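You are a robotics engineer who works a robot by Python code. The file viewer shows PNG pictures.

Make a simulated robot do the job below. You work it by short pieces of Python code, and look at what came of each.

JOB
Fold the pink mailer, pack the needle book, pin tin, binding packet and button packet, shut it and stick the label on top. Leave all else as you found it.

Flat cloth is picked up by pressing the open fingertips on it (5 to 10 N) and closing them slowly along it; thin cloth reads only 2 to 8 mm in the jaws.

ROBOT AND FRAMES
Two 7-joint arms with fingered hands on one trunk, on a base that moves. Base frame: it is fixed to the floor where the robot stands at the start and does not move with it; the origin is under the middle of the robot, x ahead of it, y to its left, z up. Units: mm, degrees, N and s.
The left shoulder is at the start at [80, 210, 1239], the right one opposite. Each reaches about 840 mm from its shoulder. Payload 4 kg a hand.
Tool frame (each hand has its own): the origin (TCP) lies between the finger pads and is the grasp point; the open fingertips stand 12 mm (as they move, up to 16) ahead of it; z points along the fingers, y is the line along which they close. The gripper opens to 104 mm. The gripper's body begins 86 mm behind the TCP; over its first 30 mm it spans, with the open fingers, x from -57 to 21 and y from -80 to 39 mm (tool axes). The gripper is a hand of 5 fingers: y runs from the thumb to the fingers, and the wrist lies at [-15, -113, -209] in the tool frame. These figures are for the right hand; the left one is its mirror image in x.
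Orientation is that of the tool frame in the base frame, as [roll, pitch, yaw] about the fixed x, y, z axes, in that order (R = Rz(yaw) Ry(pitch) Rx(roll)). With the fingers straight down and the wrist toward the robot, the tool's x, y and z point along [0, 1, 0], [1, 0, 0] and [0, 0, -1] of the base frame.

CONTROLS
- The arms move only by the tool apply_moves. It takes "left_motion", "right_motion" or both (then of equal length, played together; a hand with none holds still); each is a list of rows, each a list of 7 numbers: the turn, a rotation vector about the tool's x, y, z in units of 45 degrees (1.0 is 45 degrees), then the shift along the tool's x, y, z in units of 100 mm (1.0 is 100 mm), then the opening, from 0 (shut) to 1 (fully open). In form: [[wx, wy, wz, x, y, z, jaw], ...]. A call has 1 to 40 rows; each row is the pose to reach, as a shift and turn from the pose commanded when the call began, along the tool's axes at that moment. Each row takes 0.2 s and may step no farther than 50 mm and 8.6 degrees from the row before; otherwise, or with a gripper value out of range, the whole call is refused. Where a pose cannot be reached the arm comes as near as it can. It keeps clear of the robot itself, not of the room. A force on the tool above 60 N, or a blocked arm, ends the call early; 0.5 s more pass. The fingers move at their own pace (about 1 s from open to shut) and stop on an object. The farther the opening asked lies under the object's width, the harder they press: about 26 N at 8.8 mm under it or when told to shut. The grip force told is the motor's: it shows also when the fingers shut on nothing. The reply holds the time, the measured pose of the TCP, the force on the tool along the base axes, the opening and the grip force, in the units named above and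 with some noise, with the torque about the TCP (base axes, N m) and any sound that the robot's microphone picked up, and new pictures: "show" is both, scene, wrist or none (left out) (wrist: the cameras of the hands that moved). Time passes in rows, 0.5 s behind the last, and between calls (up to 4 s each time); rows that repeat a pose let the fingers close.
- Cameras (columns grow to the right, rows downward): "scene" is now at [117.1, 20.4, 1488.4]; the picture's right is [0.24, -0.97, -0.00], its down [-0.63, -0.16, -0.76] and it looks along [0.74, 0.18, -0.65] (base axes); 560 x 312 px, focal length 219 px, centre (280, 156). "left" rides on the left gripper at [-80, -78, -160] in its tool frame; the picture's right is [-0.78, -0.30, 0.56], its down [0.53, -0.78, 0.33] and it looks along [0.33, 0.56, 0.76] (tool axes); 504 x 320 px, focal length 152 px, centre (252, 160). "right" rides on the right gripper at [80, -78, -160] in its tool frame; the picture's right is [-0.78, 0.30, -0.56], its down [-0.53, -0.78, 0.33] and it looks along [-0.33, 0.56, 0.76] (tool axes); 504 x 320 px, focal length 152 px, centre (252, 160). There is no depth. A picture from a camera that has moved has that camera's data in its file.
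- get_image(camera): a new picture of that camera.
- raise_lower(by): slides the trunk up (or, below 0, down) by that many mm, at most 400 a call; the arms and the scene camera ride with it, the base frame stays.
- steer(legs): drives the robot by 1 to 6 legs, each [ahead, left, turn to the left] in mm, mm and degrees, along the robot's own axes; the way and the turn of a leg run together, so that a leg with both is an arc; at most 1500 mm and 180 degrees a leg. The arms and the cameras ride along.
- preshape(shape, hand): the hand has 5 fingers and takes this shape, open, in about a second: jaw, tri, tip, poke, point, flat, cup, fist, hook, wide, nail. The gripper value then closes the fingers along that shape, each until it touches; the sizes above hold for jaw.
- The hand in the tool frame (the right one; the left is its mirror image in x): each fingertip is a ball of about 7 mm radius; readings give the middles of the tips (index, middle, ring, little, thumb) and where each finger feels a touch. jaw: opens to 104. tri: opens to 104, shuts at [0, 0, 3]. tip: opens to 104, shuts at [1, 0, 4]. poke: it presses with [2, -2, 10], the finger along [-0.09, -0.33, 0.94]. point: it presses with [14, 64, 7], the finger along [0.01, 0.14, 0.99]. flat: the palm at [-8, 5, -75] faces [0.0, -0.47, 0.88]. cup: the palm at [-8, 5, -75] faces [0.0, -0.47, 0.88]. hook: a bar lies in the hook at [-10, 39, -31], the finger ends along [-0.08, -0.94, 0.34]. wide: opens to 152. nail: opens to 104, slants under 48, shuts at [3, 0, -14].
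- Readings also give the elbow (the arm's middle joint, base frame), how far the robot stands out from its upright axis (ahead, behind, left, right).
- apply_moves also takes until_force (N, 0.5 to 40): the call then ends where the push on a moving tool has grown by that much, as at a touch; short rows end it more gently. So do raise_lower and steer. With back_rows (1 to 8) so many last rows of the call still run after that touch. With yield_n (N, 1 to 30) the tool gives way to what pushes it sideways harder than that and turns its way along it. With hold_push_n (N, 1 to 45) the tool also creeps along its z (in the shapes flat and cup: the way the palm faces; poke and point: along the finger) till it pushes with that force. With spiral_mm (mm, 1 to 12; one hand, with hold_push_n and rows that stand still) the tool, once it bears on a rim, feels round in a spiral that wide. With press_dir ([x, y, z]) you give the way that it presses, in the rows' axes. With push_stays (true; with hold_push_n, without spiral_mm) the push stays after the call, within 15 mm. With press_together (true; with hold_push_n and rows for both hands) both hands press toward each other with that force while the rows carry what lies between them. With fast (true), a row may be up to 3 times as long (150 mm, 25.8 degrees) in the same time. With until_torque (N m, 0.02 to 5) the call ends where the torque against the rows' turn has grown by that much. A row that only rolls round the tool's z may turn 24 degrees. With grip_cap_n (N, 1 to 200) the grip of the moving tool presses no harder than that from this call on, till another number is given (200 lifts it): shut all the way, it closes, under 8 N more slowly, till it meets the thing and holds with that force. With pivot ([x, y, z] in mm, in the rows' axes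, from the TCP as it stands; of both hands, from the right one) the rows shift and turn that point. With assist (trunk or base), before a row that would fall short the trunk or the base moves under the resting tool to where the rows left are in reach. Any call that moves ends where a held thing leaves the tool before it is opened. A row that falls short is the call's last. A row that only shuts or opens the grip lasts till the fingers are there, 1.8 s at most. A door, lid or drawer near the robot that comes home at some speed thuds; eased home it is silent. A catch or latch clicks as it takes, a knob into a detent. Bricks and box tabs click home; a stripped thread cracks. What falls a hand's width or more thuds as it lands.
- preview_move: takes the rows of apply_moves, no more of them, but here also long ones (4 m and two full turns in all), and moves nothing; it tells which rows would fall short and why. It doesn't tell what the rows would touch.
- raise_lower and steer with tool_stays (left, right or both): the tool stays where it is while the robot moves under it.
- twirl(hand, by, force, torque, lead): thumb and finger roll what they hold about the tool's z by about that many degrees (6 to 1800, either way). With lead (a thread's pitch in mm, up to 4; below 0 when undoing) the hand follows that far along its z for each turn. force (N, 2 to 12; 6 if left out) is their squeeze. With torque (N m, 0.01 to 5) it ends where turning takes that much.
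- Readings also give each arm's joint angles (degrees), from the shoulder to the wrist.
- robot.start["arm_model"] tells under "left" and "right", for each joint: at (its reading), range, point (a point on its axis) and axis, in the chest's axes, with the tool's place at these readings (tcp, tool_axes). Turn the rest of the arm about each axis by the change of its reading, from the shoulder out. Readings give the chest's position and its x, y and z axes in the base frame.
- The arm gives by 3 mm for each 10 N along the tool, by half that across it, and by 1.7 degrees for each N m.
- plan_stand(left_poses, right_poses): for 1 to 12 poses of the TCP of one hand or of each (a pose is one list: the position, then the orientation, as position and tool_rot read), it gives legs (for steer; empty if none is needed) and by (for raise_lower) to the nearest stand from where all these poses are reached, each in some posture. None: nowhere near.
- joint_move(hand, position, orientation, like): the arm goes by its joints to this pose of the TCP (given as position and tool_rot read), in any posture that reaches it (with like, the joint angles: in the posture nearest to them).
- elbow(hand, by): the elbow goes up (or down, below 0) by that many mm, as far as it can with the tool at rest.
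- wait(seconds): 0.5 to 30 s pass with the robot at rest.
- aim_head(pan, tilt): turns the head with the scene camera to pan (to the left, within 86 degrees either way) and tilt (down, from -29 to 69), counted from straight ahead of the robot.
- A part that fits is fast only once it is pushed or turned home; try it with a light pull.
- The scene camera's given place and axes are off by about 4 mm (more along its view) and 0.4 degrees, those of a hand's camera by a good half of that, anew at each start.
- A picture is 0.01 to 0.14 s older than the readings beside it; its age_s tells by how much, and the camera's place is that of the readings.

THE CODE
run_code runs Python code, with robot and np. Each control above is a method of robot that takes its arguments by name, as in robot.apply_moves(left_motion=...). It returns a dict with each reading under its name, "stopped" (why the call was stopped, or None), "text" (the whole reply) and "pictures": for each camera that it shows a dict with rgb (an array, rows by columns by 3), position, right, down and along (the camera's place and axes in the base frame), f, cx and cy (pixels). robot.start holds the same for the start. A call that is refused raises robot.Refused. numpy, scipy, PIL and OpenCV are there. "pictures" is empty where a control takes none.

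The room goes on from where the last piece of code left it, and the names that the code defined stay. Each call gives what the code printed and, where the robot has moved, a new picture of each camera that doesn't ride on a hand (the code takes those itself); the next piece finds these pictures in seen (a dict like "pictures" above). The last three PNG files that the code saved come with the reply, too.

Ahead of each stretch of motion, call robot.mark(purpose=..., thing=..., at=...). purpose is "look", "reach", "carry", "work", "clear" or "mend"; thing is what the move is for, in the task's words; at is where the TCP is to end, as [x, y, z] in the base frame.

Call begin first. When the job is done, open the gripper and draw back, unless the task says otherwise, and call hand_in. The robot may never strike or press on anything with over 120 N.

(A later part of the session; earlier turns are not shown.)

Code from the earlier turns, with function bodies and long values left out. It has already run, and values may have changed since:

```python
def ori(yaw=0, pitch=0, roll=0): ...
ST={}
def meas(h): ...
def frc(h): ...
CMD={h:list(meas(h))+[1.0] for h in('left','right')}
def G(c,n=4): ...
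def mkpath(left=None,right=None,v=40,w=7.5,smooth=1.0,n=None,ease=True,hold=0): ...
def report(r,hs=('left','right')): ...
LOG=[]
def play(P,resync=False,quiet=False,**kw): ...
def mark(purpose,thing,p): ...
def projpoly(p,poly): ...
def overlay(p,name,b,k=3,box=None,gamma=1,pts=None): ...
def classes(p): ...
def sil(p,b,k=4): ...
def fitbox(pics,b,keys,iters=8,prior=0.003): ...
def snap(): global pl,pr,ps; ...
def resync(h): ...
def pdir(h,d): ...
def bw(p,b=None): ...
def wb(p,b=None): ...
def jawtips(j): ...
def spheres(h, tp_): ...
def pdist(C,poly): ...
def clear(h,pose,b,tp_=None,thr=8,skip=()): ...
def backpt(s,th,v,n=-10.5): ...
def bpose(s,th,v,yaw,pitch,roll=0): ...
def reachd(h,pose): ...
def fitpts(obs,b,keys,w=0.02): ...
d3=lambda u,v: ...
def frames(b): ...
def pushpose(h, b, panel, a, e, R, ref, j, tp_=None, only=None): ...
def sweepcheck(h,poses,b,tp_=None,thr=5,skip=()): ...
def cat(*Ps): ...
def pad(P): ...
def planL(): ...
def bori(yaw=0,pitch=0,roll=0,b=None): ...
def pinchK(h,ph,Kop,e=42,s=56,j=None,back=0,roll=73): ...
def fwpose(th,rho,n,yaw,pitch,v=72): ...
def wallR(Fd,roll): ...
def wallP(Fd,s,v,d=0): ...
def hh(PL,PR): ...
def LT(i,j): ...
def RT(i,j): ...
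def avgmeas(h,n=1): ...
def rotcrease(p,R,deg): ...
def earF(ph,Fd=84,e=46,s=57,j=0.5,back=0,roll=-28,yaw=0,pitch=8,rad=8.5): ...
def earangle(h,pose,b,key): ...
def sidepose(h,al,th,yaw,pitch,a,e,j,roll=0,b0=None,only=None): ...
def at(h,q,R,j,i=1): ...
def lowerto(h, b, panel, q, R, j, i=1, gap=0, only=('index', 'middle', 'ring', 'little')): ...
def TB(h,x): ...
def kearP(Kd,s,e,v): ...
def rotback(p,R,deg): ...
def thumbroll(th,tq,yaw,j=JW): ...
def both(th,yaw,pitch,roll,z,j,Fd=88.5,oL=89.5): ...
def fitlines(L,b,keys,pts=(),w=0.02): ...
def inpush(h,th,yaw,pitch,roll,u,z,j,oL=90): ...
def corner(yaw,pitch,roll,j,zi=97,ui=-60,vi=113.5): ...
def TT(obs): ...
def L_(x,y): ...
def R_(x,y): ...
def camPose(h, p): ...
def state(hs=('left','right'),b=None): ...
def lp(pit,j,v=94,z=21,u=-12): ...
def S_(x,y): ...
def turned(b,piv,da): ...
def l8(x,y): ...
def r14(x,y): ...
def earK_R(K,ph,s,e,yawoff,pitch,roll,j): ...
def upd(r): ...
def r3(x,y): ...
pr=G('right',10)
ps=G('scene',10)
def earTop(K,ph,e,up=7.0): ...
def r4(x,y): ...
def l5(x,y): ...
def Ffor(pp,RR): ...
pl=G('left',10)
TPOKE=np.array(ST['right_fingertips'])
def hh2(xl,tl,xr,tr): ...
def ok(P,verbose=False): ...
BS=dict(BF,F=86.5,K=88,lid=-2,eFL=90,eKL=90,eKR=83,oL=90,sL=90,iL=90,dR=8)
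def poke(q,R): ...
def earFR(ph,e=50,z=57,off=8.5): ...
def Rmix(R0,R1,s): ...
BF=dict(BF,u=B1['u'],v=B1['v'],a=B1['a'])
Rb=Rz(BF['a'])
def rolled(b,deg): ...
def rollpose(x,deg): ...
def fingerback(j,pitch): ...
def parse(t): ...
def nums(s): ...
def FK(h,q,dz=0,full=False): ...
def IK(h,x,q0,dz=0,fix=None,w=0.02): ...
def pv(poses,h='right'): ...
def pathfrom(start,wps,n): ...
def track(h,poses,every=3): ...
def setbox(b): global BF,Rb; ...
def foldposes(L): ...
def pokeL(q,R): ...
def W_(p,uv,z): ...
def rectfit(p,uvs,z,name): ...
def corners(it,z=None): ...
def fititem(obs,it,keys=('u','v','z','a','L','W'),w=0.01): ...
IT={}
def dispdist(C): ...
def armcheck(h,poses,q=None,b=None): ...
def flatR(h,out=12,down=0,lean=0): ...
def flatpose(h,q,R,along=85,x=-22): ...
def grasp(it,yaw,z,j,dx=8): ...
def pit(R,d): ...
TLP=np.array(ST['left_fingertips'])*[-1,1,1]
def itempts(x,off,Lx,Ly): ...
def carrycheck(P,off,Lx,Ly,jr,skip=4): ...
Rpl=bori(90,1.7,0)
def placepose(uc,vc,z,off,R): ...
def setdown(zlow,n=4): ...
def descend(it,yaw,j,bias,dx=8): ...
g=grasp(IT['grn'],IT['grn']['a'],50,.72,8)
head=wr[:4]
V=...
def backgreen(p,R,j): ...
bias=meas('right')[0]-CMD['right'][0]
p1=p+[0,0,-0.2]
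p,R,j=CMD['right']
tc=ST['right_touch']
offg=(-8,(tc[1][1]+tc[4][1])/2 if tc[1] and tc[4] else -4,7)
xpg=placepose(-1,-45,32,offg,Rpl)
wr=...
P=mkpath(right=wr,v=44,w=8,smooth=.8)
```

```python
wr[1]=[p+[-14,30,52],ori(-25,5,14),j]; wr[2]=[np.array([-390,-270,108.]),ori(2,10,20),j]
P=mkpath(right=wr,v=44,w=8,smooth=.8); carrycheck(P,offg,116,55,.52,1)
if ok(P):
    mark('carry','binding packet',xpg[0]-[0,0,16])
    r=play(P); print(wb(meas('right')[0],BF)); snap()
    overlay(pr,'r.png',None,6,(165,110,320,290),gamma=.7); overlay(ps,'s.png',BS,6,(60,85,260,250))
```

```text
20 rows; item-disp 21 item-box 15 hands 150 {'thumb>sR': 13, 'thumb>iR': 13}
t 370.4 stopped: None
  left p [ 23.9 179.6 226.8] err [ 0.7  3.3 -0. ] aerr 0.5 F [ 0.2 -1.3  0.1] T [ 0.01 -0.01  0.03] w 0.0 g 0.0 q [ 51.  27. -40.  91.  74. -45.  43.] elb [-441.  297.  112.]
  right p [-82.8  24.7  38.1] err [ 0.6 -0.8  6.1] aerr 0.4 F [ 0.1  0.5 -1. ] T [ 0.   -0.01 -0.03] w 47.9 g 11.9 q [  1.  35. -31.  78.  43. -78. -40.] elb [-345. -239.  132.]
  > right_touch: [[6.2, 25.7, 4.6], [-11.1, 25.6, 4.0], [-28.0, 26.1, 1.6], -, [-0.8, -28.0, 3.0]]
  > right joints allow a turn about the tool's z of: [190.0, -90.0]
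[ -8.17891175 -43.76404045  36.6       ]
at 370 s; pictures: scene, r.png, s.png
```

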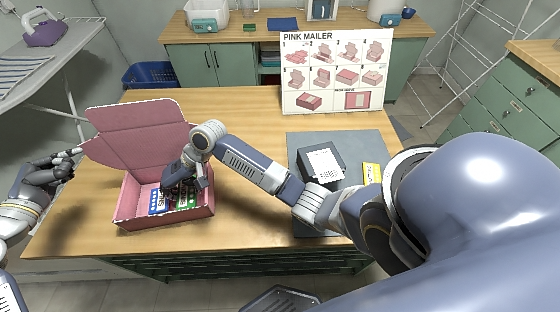

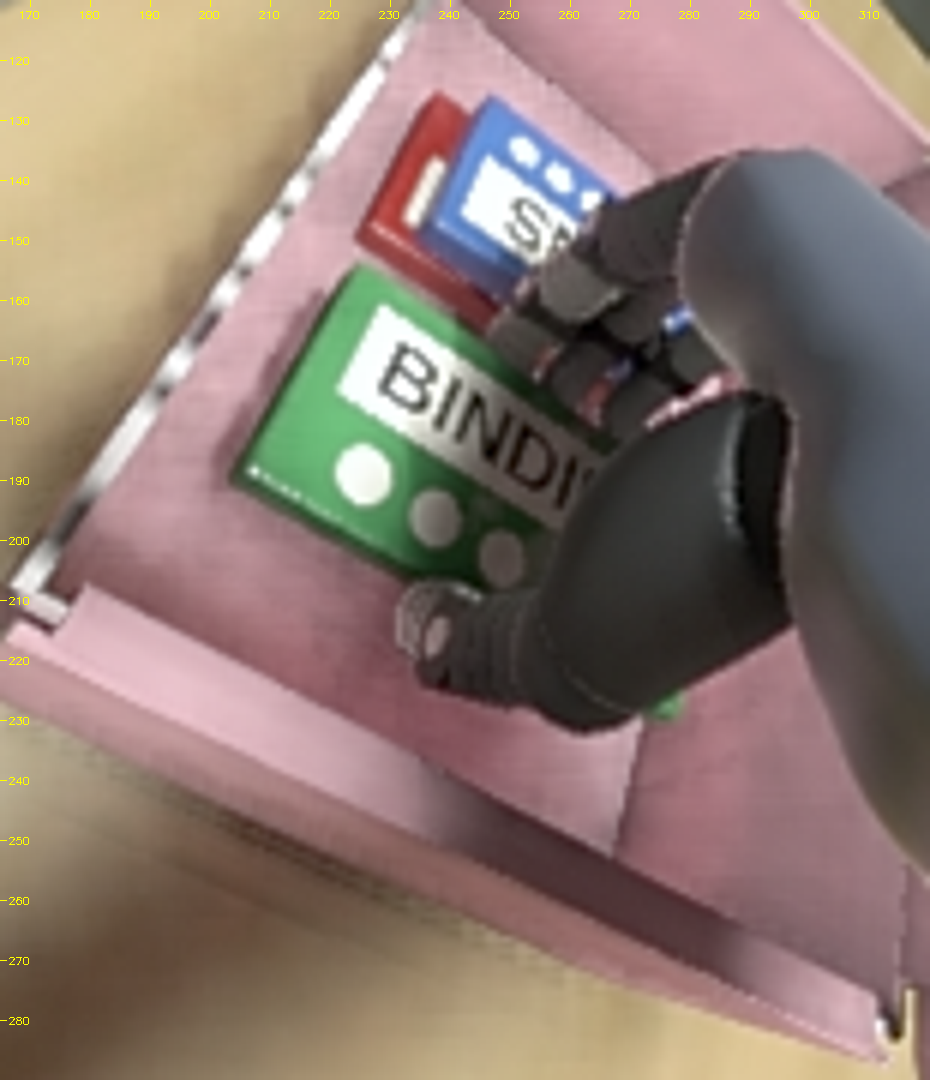

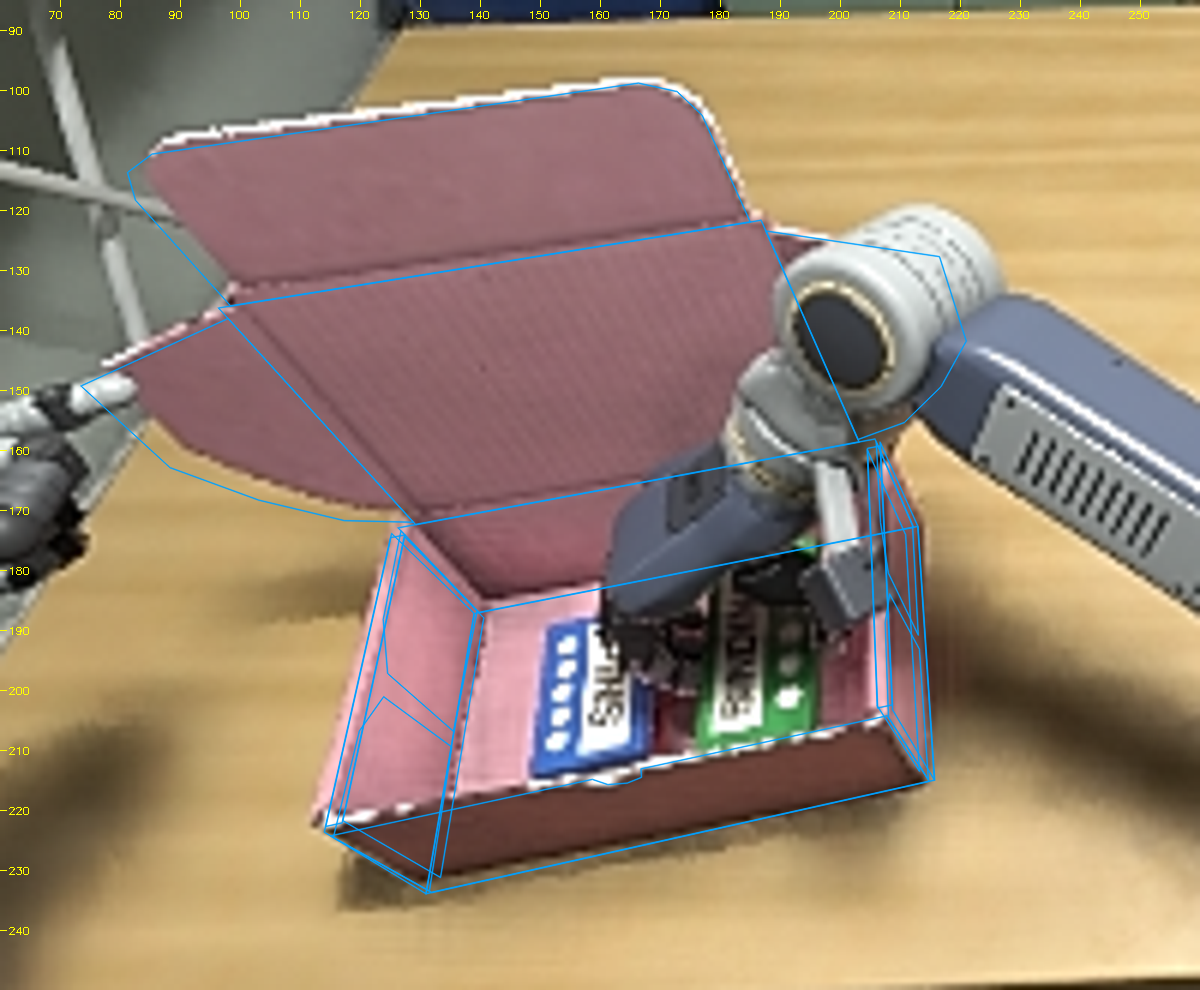

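```python
r=setdown(5,5)
p,R,j=CMD['right']; print('down at',wb(meas('right')[0],BF).round(1))
g=grasp(IT['yel'],IT['yel']['a']+90,55,.72,8)
wr=[[p+[0,0,8],R,.62],[p+[0,0,45],R,.62],[p+Rb@np.array([-3,0,0.])+[0,0,92],R,.64],[bw([-35,-140,126],BF),ori(66,8,0),.7],[np.array([-215,-290,130.]),ori(56,11,0),.7],[np.array([-298,-440,122.]),ori(50,9,0),.72],[g[0]+[2,10,26],pit(g[1],3),.72],g]
P=mkpath(right=wr,v=44,w=8,smooth=.8); P['right']=[[p,R,.62]]+P['right']
sweepcheck('right',P['right'][1:],BS,None,12); sweepcheck('right',P['right'][8:],None,None,30); armcheck('right',P['right']); print(ok(P))
```

```text
t 372.1 stopped: stopped in row 5 (right hand): the force on the tool changed by as much as was asked; the commanded pose now lies on the row's line, as far along as the tool got
  left p [ 24.  179.5 226.8] err [ 0.8  3.2 -0. ] aerr 0.5 F [ 0.5 -0.1 -0.5] T [ 0.01  0.02 -0.02] w 0.0 g 0.1 q [ 50.  27. -40.  91.  74. -45.  43.] elb [-441.  297.  112.]
  right p [-83.1  24.9  15.7] err [0. 0. 0.] aerr 0.0 F [-0.5  0.6  0.5] T [0.01 0.04 0.01] w 47.9 g 12.7 q [  1.  34. -31.  76.  43. -75. -42.] elb [-354. -241.  127.]
  > right_touch: [[5.9, 26.7, 4.2], [-11.0, 25.9, 4.6], [-27.7, 26.3, 0.8], -, [-0.2, -27.8, 2.8]]
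  > right joints allow a turn about the tool's z of: [190.0, -90.0]
  > stopped in row 5 (right hand): the force on the tool changed by as much as was asked; the commanded pose now lies on the row's line, as far along as the tool got
down at [ -8.6 -43.7  14.2]
right 19 rows; near: {'indextip>bottom': (6, 0), 'middletip>bottom': (6, 0), 'ringtip>bottom': (10, 0), 'thumbtip>bottom': (4, 0), 'indextip>table': (9, 0), 'middletip>table': (9, 0), 'thumbtip>table': (6, 0), 'thumb>sR': (11, 1), 'thumb>iR': (10, 1)}
right 12 rows; near: {'thumbtip>disp': (25, 6), 'indextip>disp': (18, 9), 'middletip>disp': (23, 9)}
right forearm to disp 36 table 42 box 19; q6 -115..-75 q end [ 107.   38.  -51.   88.   71. -112.  -84.]
True
at 372 s; pictures: scene
```

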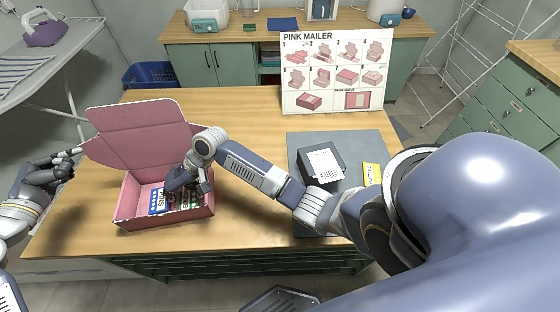

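```python
wr[5]=[np.array([-306,-452,128.]),ori(50,9,0),.72]; wr[6]=[g[0]+[-2,4,30],pit(g[1],3),.72]
P=mkpath(right=wr,v=44,w=8,smooth=.8); P['right']=[[p,R,.62]]+P['right']
sweepcheck('right',P['right'][8:],None,None,30)
gl=grasp(IT['yel'],IT['yel']['a']+90,20,.72,8)
print(pv(P['right']+[gl]+P['right'][::-1][:18]))
if ok(P):
    mark('reach','button packet',g[0])
    r=play(P); snap()
    overlay(pr,'r.png',None,3,gamma=.7,pts=list(corners(IT['yel']))); overlay(ps,'s.png',BS,3)
```

```text
right 12 rows; near: {'thumbtip>disp': (28, 4), 'indextip>disp': (29, 9)}
every row is in reach
t 378.1 stopped: None
  left p [ 23.6 176.9 228.1] err [0.4 0.6 1.3] aerr 0.5 F [ 0.1  0.9 -0.4] T [ 0.   -0.01  0.01] w 0.0 g 0.0 q [ 50.  27. -40.  91.  74. -45.  43.] elb [-441.  297.  112.]
  right p [-325.6 -502.    51.9] err [-1.  -0.9 -3.1] aerr 0.3 F [-0.6  0.  -0.4] T [0.06 0.01 0.  ] w 73.2 g 0.0 q [ 107.   37.  -50.   87.   70. -112.  -85.] elb [-570. -390.  137.]
  > right joints allow a turn about the tool's z of: [170.0, -120.0]
at 378 s; pictures: scene, r.png, s.png
```

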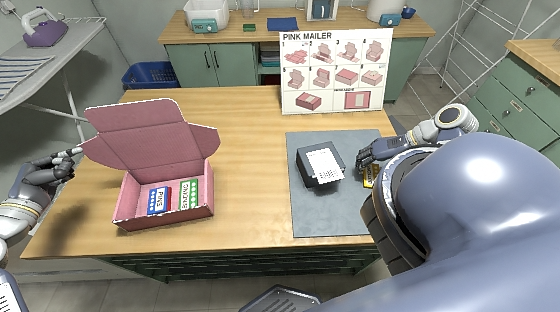

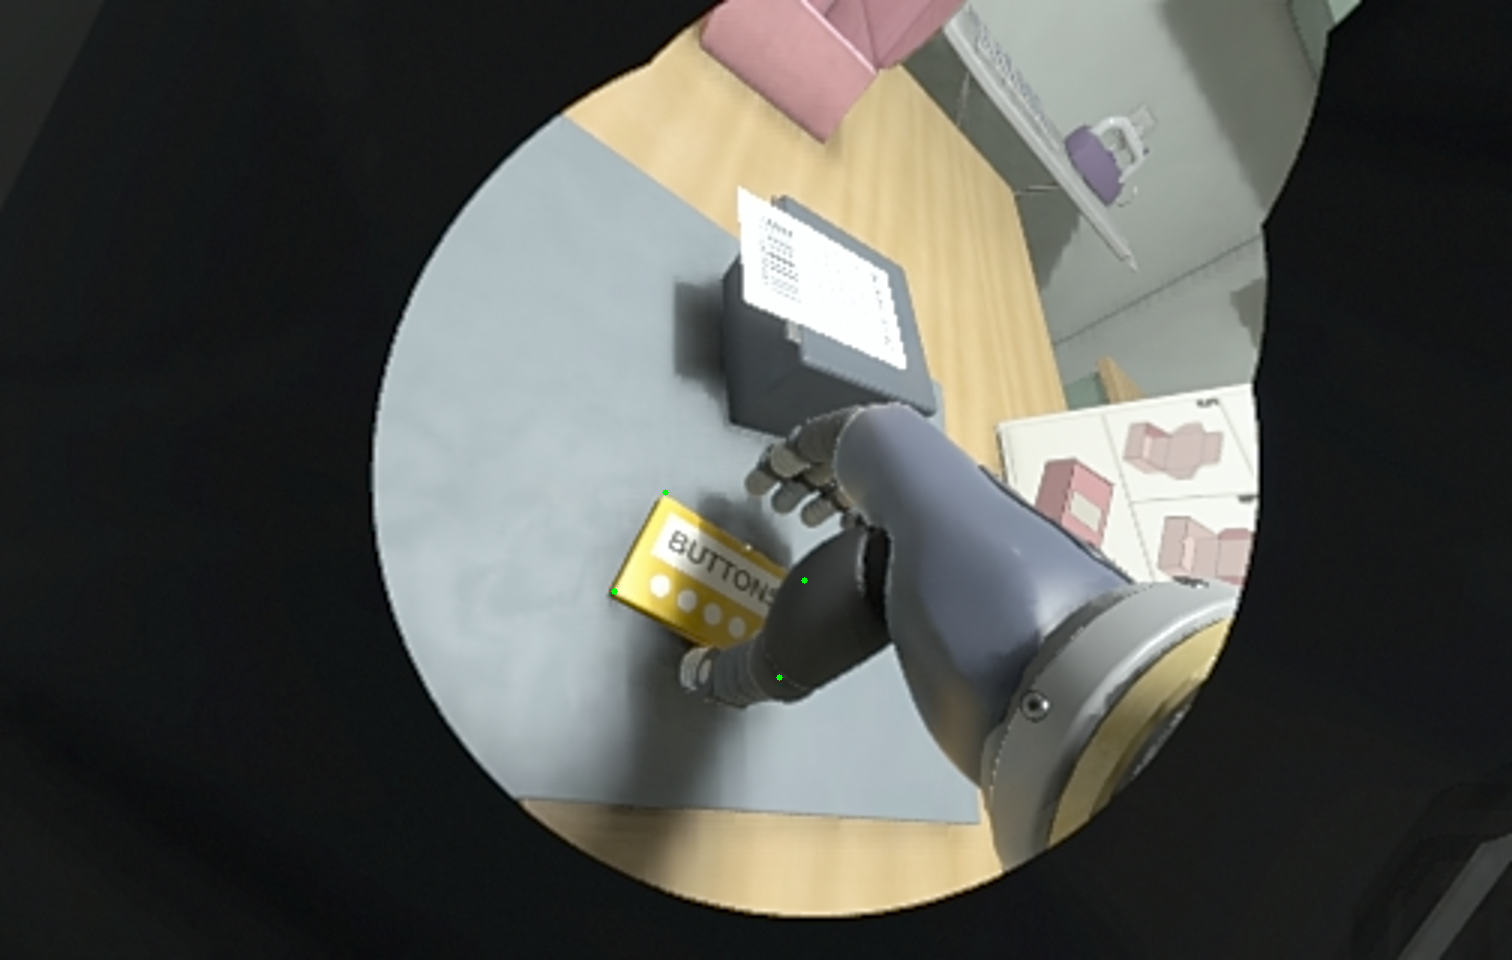

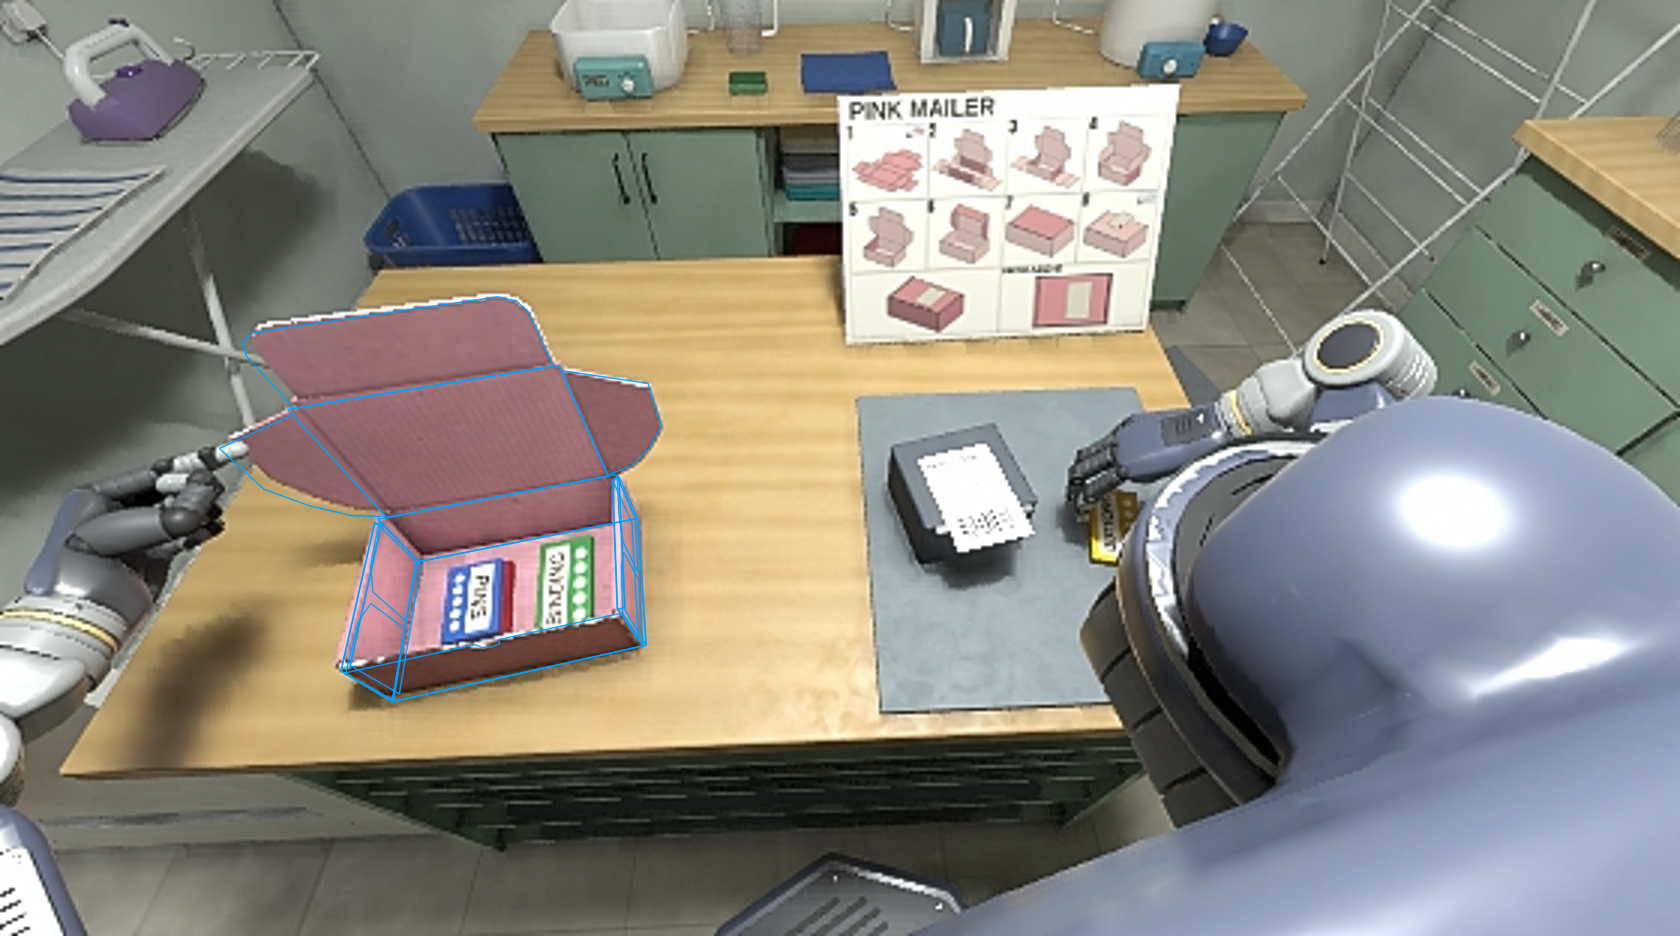

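```python
PR4=G('right',8)
bias=meas('right')[0]-CMD['right'][0]
r=descend(IT['yel'],IT['yel']['a']+90,.69,bias*.8)
snap(); overlay(pr,'r.png',None,6,(165,110,320,290),gamma=.7,pts=list(corners(IT['yel'])))
```

```text
t 380.2 stopped: stopped in row 3 (right hand): the force on the tool changed by as much as was asked; the commanded pose now lies on the row's line, as far along as the tool got
  left p [ 23.6 176.7 228. ] err [0.5 0.4 1.2] aerr 0.5 F [ 0.7 -0.4  0.2] T [-0.04  0.03  0.  ] w 0.0 g 0.1 q [ 50.  27. -40.  91.  74. -45.  43.] elb [-441.  299.  110.]
  right p [-324.5 -499.2   21.2] err [0. 0. 0.] aerr 0.0 F [-0.4 -0.1 -0.9] T [ 0.   -0.01 -0.02] w 71.4 g 0.1 q [ 107.   34.  -50.   84.   66. -110.  -90.] elb [-565. -372.  131.]
  > right joints allow a turn about the tool's z of: [170.0, -120.0]
  > stopped in row 3 (right hand): the force on the tool changed by as much as was asked; the commanded pose now lies on the row's line, as far along as the tool got
at 380 s; pictures: scene, r.png
```

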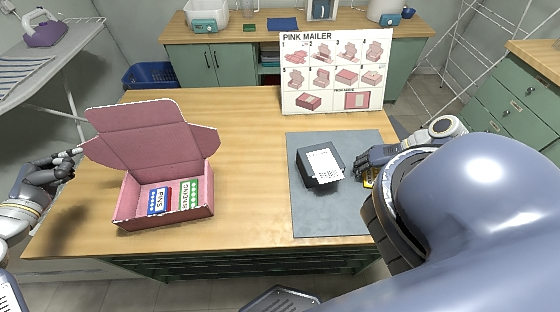

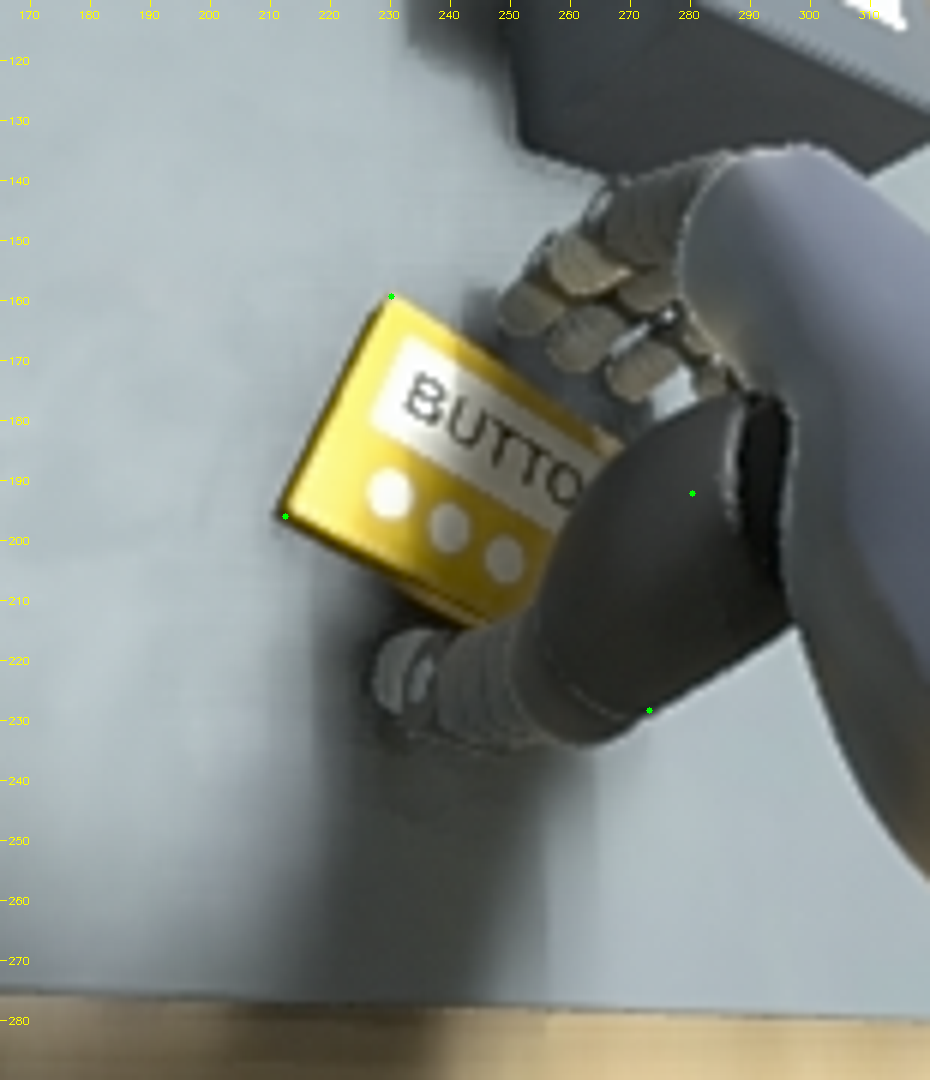

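```python
p,R=CMD['right'][:2]; p1=p+[0,0,-0.7]
r=play({'right':[[p1,R,.52],[p1,R,.33],[p1,R,.33]]},grip_cap_n=12)
p,R,j=CMD['right']
tc=ST['right_touch']; offy=(-8,(tc[1][1]+tc[4][1])/2 if tc[1] and tc[4] else -4,7); print(offy)
xpy=placepose(-1,-46,38,offy,Rpl); xpy[2]=j
wr=[[p+[0,0,28],pit(R,2),j],[p+[2,10,92],pit(R,9),j],[np.array([-285,-410,136.]),ori(52,12,0),j],[np.array([-205,-275,134.]),ori(57,11,0),j],[bw([-25,-110,124],BF),bori(86,7,0),j],[np.r_[xpy[0][:2],94],Rpl,j],[np.r_[xpy[0][:2],58],Rpl,j],xpy]
P=mkpath(right=wr,v=44,w=8,smooth=.8)
carrycheck(P,offy,95,55,.52,1); armcheck('right',P['right']); print(ok(P))
```

```text
t 381.9 stopped: None
  left p [ 23.3 177.  228.2] err [0.2 0.7 1.4] aerr 0.5 F [-0.5  0.5 -0.7] T [-0.02  0.02  0.02] w 0.0 g 0.1 q [ 50.  27. -40.  91.  74. -45.  43.] elb [-441.  299.  110.]
  right p [-324.9 -499.6   21.2] err [-0.3 -0.4  0.7] aerr 0.3 F [-0.7 -1.3  3.6] T [-0.09  0.08  0.04] w 49.0 g 11.6 q [ 107.   34.  -50.   84.   66. -110.  -90.] elb [-565. -372.  131.]
  > left_mean force: [-0.06, -0.1, -0.02]
  > right_mean force: [0.35, -0.76, 3.52]
  > right_touch: [[6.1, 27.0, 3.7], [-10.2, 26.7, 4.8], [-28.1, 26.7, 1.3], -, [1.4, -29.7, 4.5]]
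  > right joints allow a turn about the tool's z of: [170.0, -120.0]
(-8, -1.5, 7)
18 rows; item-disp 33 item-box 15 hands 153 {'thumbtip>oR': 14, 'thumbtip>sR': 11, 'thumbtip>iR': 11, 'thumb>sR': 12, 'thumb>iR': 11}
right forearm to disp 44 table 75 box 27; q6 -115..-65 q end [ 18.  48. -64.  77.  61. -65. -30.]
right hand would fall short: row 3 (row 3: joint 1, 6 at its end (1 is at the shoulder); short by 10.0 mm and 1.0 degrees; another posture of the arm reaches the last pose; with assist the robot looks for a place from which the rows are in reach)
False
at 382 s; pictures: scene
```

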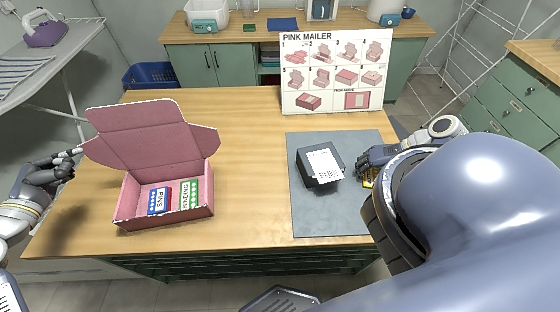

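```python
for w0,w1,w2 in [([p+[2,0,28],R,j],[p+[14,8,92],ori(42,4,0),j],[np.array([-275,-410,134.]),ori(46,9,0),j]),
                 ([p+[2,0,28],R,j],[p+[20,6,92],ori(38,3,0),j],[np.array([-270,-410,134.]),ori(42,8,0),j])]:
    wr[:3]=[w0,w1,w2]; P=mkpath(right=wr,v=44,w=8,smooth=.8); carrycheck(P,offy,95,55,.52,1)
    if ok(P): print('ok'); break
```

```text
18 rows; item-disp 29 item-box 15 hands 153 {'thumbtip>oR': 14, 'thumbtip>sR': 11, 'thumbtip>iR': 11, 'thumb>sR': 12, 'thumb>iR': 11}
ok
at 382 s; pictures: scene
```

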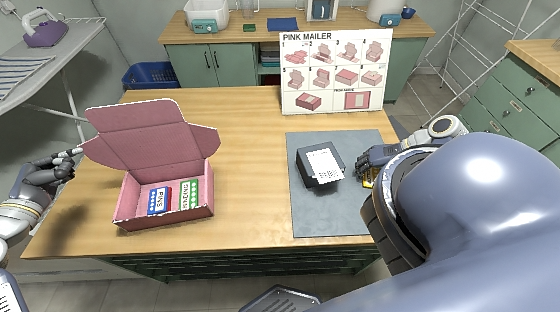

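```python
mark('carry','button packet',xpy[0]-[0,0,13])
r=play(P); print(wb(meas('right')[0],BF)); snap()
overlay(pr,'r.png',None,6,(165,110,320,290),gamma=.7); overlay(ps,'s.png',BS,6,(60,85,260,250))
```

```text
t 386.6 stopped: None
  left p [ 24.8 178.6 228.6] err [1.6 2.4 1.8] aerr 0.5 F [-0.6  1.7  0.7] T [ 0.   -0.01 -0.01] w 0.0 g 0.0 q [ 51.  27. -40.  91.  74. -45.  43.] elb [-442.  294.  114.]
  right p [-84.   23.4  38.2] err [-0.3 -0.8  0.2] aerr 0.2 F [ 0.7  0.6 -0.6] T [ 0.02 -0.03  0.01] w 48.2 g 12.1 q [ 18.  46. -61.  78.  58. -67. -30.] elb [-309. -308.  171.]
  > right_touch: [[6.1, 26.9, 4.1], [-10.5, 26.6, 3.8], [-27.1, 26.9, 1.6], -, [0.3, -25.3, 3.2]]
  > right joints allow a turn about the tool's z of: [140.0, -90.0]
[ -9.02234777 -45.35734384  36.7       ]
at 387 s; pictures: scene, r.png, s.png
```

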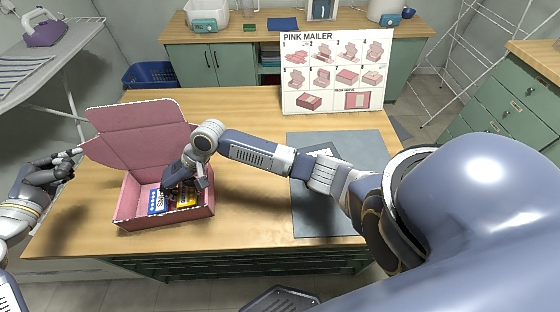

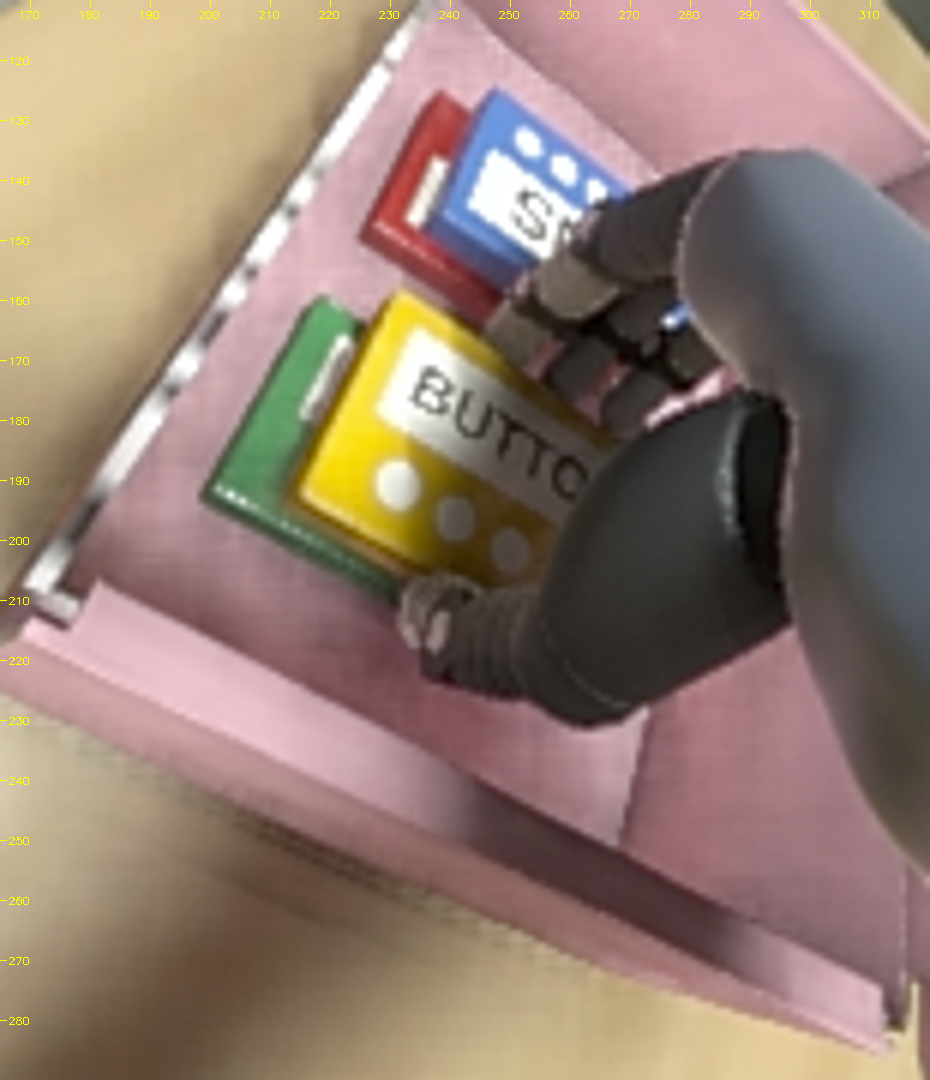

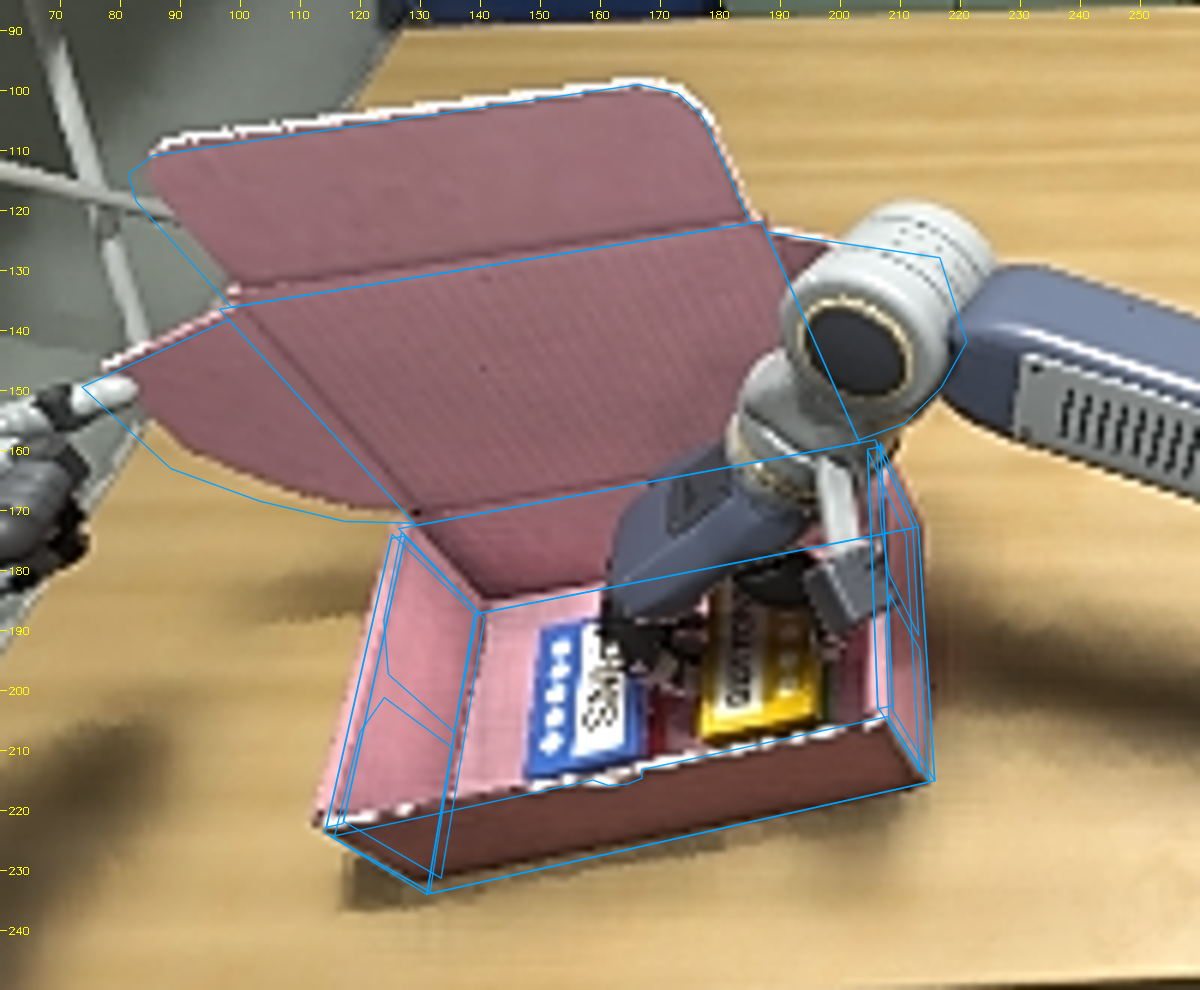

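```python
r=setdown(17,4)
p,R,j=CMD['right']; print('down at',wb(meas('right')[0],BF).round(1))
xRw=flatpose('right',[48,-232,190],flatR('right',14,8)); xLw=flatpose('left',[48,232,190],flatR('left',14,8))
print(wb(xRw[0],BF),wb(xLw[0],BF))
wr=[[p+[0,0,8],R,.62],[p+[0,0,40],R,.62],[p+Rb@np.array([-4,0,0.])+[0,0,88],R,.64],[bw([-20,-95,160],BF),Rmix(R,xRw[1],.35),.7],[bw([-5,-140,205],BF),Rmix(R,xRw[1],.8),.9],xRw]
Pr=mkpath(right=wr,v=44,w=8,smooth=.8); n=len(Pr['right'])
Pl=mkpath(left=[xLw],n=5)
P={'right':[[p,R,.62]]+Pr['right'],'left':[CMD['left']]*(n-4)+Pl['left']}
sweepcheck('right',P['right'][3:],BS,None,20); armcheck('right',P['right']); track('right',P['right'],2); print(ok(P))
```

```text
t 388.0 stopped: stopped in row 4 (right hand): the force on the tool changed by as much as was asked; the commanded pose now lies on the row's line, as far along as the tool got
  left p [ 24.8 178.5 228.6] err [1.6 2.2 1.8] aerr 0.5 F [-0.3 -0.2  0. ] T [ 0.01  0.   -0.01] w 0.0 g 0.0 q [ 51.  27. -40.  91.  74. -45.  43.] elb [-442.  294.  114.]
  right p [-83.3  24.3  28.5] err [0. 0. 0.] aerr 0.0 F [-0.7 -0.2 -0.4] T [0.01 0.01 0.04] w 48.1 g 12.3 q [ 17.  45. -61.  77.  58. -66. -31.] elb [-317. -304.  166.]
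  > right_touch: [[6.5, 28.1, 3.4], [-11.3, 27.5, 3.9], [-27.1, 27.3, 0.8], -, [0.4, -25.9, 2.9]]
  > right joints allow a turn about the tool's z of: [190.0, -90.0]
  > stopped in row 4 (right hand): the force on the tool changed by as much as was asked; the commanded pose now lies on the row's line, as far along as the tool got
down at [ -8.6 -44.4  27. ]
[  15.46795235 -153.2145199   219.33117623] [ 15.46795235 153.2145199  219.33117623]
right 21 rows; near: {'thumbtip>sR': (17, 0), 'thumbtip>iR': (17, 0), 'ringtip>dR': (15, 18), 'middletip>dR': (12, 18)}
right forearm to disp 34 table 45 box 24; q6 -74..-11 q end [ 69. -58. -66. 119.  13. -11.  29.]
   0 [ 17.  45. -61.  76.  58. -66. -32.] 0.0 elb [-313. -303.  169.]
   2 [ 17.  47. -60.  78.  59. -68. -30.] 0.0 elb [-307. -305.  175.]
   4 [ 17.  52. -57.  85.  61. -74. -22.] 0.0 elb [-291. -311.  194.]
   6 [ 25.  43. -54.  94.  59. -70. -14.] 0.0 elb [-334. -324.  160.]
   8 [ 31.  33. -52. 102.  55. -66.  -8.] 0.0 elb [-385. -320.  127.]
   10 [ 37.  21. -50. 109.  51. -62.  -3.] 0.0 elb [-440. -296.  101.]
   12 [ 40.   9. -48. 114.  47. -55.   2.] 0.0 elb [-491. -260.   88.]
   14 [ 41.  -3. -46. 118.  42. -47.   8.] 0.0 elb [-537. -221.   87.]
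   16 [ 44. -13. -48. 121.  35. -38.  16.] 0.0 elb [-576. -183.   97.]
   18 [ 51. -25. -54. 122.  25. -29.  25.] 0.0 elb [-608. -131.  120.]
   20 [ 60. -40. -61. 122.  18. -21.  28.] 0.0 elb [-622.  -63.  163.]
   22 [ 68. -55. -65. 120.  14. -13.  29.] 0.0 elb [-618.   -4.  220.]
   23 [ 69. -58. -66. 119.  13. -11.  29.] 0.0 elb [-616.    8.  235.]
True
at 388 s; pictures: scene
```

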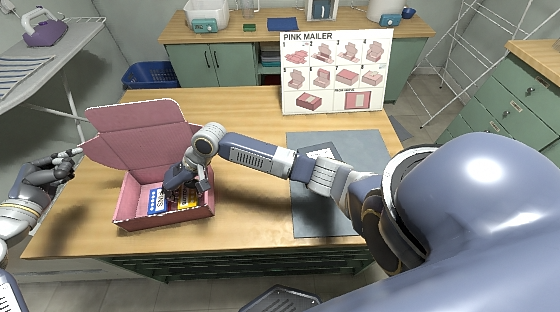

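```python
def flapcorner(d,lam,x=112,e=69):
    d,l=np.radians(d),np.radians(lam)
    return np.array([79.5-x*np.sin(l)-e*np.sin(d)*np.cos(l),106.5+e*np.cos(d),80+x*np.cos(l)-e*np.sin(d)*np.sin(l)])
def flapseq(h,down,out=10,down2=None):
    s=1 if h=='left' else -1; L=[]
    for d,lam in[(0,0),(30,0),(60,0),(92,0),(92,20),(92,42)]:
        q=flapcorner(d,lam)*[1,s,1]; dn=down if down2 is None else down+(down2-down)*lam/42
        L.append(flatpose(h,q,flatR(h,out,dn)))
    return L
for down in (28,45):
    xRw=flatpose('right',[48,-232,190],flatR('right',10,down))
    wr=[[p+[0,0,8],R,.62],[p+[0,0,40],R,.62],[p+Rb@np.array([-4,0,0.])+[0,0,88],R,.64],[bw([-20,-95,160],BF),Rmix(R,xRw[1],.35),.7],[bw([-5,-140,200],BF),Rmix(R,xRw[1],.8),.9],xRw]
    full=pathfrom(CMD['right'],wr,20)+pathfrom(xRw,flapseq('right',down),14)
    print(down,pv(full)); track('right',full,3)
    fl=pathfrom(CMD['left'],[flatpose('left',[48,232,190],flatR('left',10,down))]+flapseq('left',down),18); print(pv(fl,'left')); track('left',fl,4)
```

```text
28 every row is in reach
   0 [ 17.  47. -61.  77.  59. -67. -30.] 0.0 elb [-309. -304.  173.]
   3 [ 21.  49. -55.  89.  60. -73. -15.] 0.0 elb [-309. -319.  179.]
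   6 [ 30.  35. -51. 102.  53. -69.   2.] 0.0 elb [-376. -321.  132.]
   9 [ 35.  19. -47. 113.  43. -65.  18.] 0.0 elb [-446. -288.   98.]
   12 [ 36.   5. -45. 121.  28. -58.  39.] 0.0 elb [-507. -245.   86.]
   15 [ 35.  -4. -49. 126.   3. -53.  72.] 0.0 elb [-545. -220.   88.]
   18 [ 26.   7. -54. 128. -21. -70. 119.] 0.0 elb [-491. -254.   87.]
   21 [ 14.  23. -51. 119. -22. -82. 139.] 0.0 elb [-410. -268.  105.]
   24 [  7.  26. -52. 116. -25. -87. 145.] 0.0 elb [-388. -257.  112.]
   27 [ -4.  31. -53. 112. -29. -93. 153.] 0.0 elb [-362. -232.  123.]
   30 [ -9.  28. -57. 109. -35. -95. 159.] 0.0 elb [-373. -223.  117.]
   33 [ -8.  20. -62. 107. -43. -90. 165.] 0.0 elb [-413. -232.  101.]
every row is in reach
   0 [ 51.  30. -40.  91.  71. -49.  49.] 0.0 elb [-432.  308.  119.]
   4 [ 53.  41. -41.  89.  69. -66.  64.] 0.0 elb [-407.  349.  150.]
   8 [ 48.  39. -44.  95.  61. -64.  74.] 0.0 elb [-400.  336.  145.]
   12 [ 53.  28. -48. 112.  53. -69.  80.] 0.0 elb [-441.  305.  116.]
   16 [ 64.   7. -49. 118.  50. -73.  61.] 0.0 elb [-512.  218.   87.]
   17 [ 66.   1. -47. 117.  50. -74.  54.] 0.0 elb [-525.  190.   86.]
45 every row is in reach
   0 [ 17.  47. -61.  77.  59. -67. -30.] 0.0 elb [-309. -305.  174.]
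   3 [ 20.  49. -55.  89.  60. -74. -13.] 0.0 elb [-307. -318.  181.]
   6 [ 28.  37. -51. 101.  52. -73.   9.] 0.0 elb [-362. -322.  140.]
   9 [ 32.  25. -47. 112.  40. -72.  32.] 0.0 elb [-417. -300.  109.]
   12 [ 31.  15. -44. 120.  25. -72.  58.] 0.0 elb [-458. -273.   93.]
   15 [ 25.  12. -42. 126.   7. -76.  90.] 0.0 elb [-471. -259.   90.]
   18 [ 14.  25. -37. 125.  -0. -94. 125.] 0.0 elb [-403. -266.  107.]
   21 [  6.  35. -34. 116.  -1. -99. 138.] 0.0 elb [-350. -255.  131.]
   24 [   0.   37.  -36.  113.   -4. -100.  144.] 0.0 elb [-339. -240.  137.]
   27 [  -8.   40.  -39.  111.   -8. -104.  151.] 0.0 elb [-327. -215.  146.]
   30 [ -12.   36.  -43.  110.  -14. -103.  157.] 0.0 elb [-343. -206.  135.]
   33 [-12.  26. -48. 110. -21. -97. 161.] 0.0 elb [-385. -218.  112.]
every row is in reach
   0 [ 50.  31. -41.  91.  70. -50.  51.] 0.0 elb [-429.  309.  121.]
   4 [ 49.  46. -41.  87.  66. -68.  72.] 0.0 elb [-386.  357.  166.]
   8 [ 43.  56. -43.  82.  67. -78.  84.] 0.0 elb [-344.  368.  206.]
   12 [ 47.  49. -46. 100.  61. -82.  95.] 0.0 elb [-371.  360.  177.]
   16 [ 56.  32. -53. 113.  54. -82.  92.] 0.0 elb [-440.  325.  125.]
   17 [ 61.  26. -55. 114.  51. -82.  86.] 0.0 elb [-465.  304.  110.]
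at 388 s; pictures: scene
```

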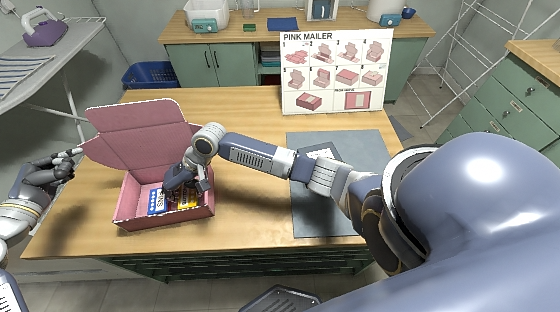

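```python
xRw=flatpose('right',[44,-228,186],flatR('right',10,28)); xLw=flatpose('left',[44,228,186],flatR('left',10,28))
wr=[[p+[0,0,8],R,.62],[p+[0,0,40],R,.62],[p+Rb@np.array([-4,0,0.])+[0,0,88],R,.64],[bw([-26,-95,160],BF),Rmix(R,xRw[1],.35),.7],[bw([-12,-140,205],BF),Rmix(R,xRw[1],.8),.9],xRw]
Pr=mkpath(right=wr,v=44,w=8,smooth=.8); n=len(Pr['right'])
Pl=mkpath(left=[xLw],n=5)
P={'right':[[p,R,.62]]+Pr['right'],'left':[CMD['left']]*(n-4)+Pl['left']}
sweepcheck('right',P['right'][3:],BS,None,20); sweepcheck('left',P['left'],BS,TPOKE,20); print(min(hh2(a,TLP,b,jawtips(b[2]))[0] for a,b in zip(P['left'],P['right'])))
if ok(P):
    mark('reach','side flaps of the lid of the pink mailer',xRw[0])
    r=play(P,grip_cap_n=200)
    if not r['stopped']:
        for h in('right','left'):
            r=robot.preshape(shape='flat',hand=h); upd(r); LOG.append(r['text']); CMD[h][2]=1.0
        report(r)
    print(ST['right_fingertips'],ST['left_fingertips'])
    state(); snap()
    overlay(ps,'s.png',BS,5,(20,70,300,280)); overlay(pl,'l.png',BS,3,gamma=.7); overlay(pr,'r.png',BS,3,gamma=.7)
```

```text
right 22 rows; near: {'thumbtip>sR': (17, 0), 'thumbtip>iR': (17, 0), 'indextip>dR': (13, 20), 'middletip>dR': (14, 20)}
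left 25 rows; near: {}
137
t 394.9 stopped: None
  left p [  3.6 205.9 233.5] err [-0.8  1.7  1.1] aerr 0.8 F [-0.   0.7 -0.7] T [0.04 0.02 0.07] w 0.0 g 0.2 q [ 54.  40. -40.  91.  69. -67.  65.] elb [-410.  343.  144.]
  right p [-91.8 -89.4 231.1] err [-0.6 -1.  -1.3] aerr 0.2 F [ 0.6 -0.   0.3] T [0.01 0.01 0.02] w 103.0 g 0.0 q [ 26.  14. -60. 127. -25. -80. 135.] elb [-457. -270.   93.]
  > left joints allow a turn about the tool's z of: [140.0, -120.0]
  > right joints allow a turn about the tool's z of: [70.0, -310.0]
t 396.7 stopped: None
  left p [  3.8 205.9 233.4] err [-0.6  1.6  1. ] aerr 0.8 F [ 0.1 -0.2  0.8] T [ 0.02 -0.02  0.  ] w 0.0 g 0.0 q [ 54.  40. -40.  91.  69. -67.  65.] elb [-410.  343.  144.]
  right p [-91.2 -89.6 231.6] err [-0.1 -1.1 -0.8] aerr 0.2 F [ 0.1  0.5 -0.2] T [-0.02 -0.01  0.02] w 0.0 g 0.0 q [ 26.  14. -60. 127. -25. -80. 135.] elb [-454. -265.   94.]
[[10.8, 94.2, -20.7], [-10.7, 106.0, -19.1], [-33.2, 97.3, -24.3], [-55.0, 75.1, -35.7], [40.7, 56.5, -46.8]] [[-10.5, 95.5, -22.8], [11.1, 104.0, -17.0], [31.9, 89.9, -15.9], [55.6, 70.7, -30.1], [-44.9, 54.1, -47.7]]
left tips [[75.0, 231.8, 206.7], [74.4, 230.3, 182.8], [55.9, 219.0, 170.0], [23.9, 216.6, 159.8], [48.0, 229.8, 259.5]] 
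   touch [None, None, None, None, None] Fbox [ 0.1 -0.2  0.8]
right tips [[77.3, -228.8, 205.5], [76.4, -232.9, 181.3], [57.1, -230.0, 166.1], [25.4, -224.1, 158.5], [50.5, -229.3, 253.2]] 
   touch [None, None, None, None, None] Fbox [-0.1  0.5 -0.2]
at 397 s; pictures: scene, s.png, l.png, r.png
```

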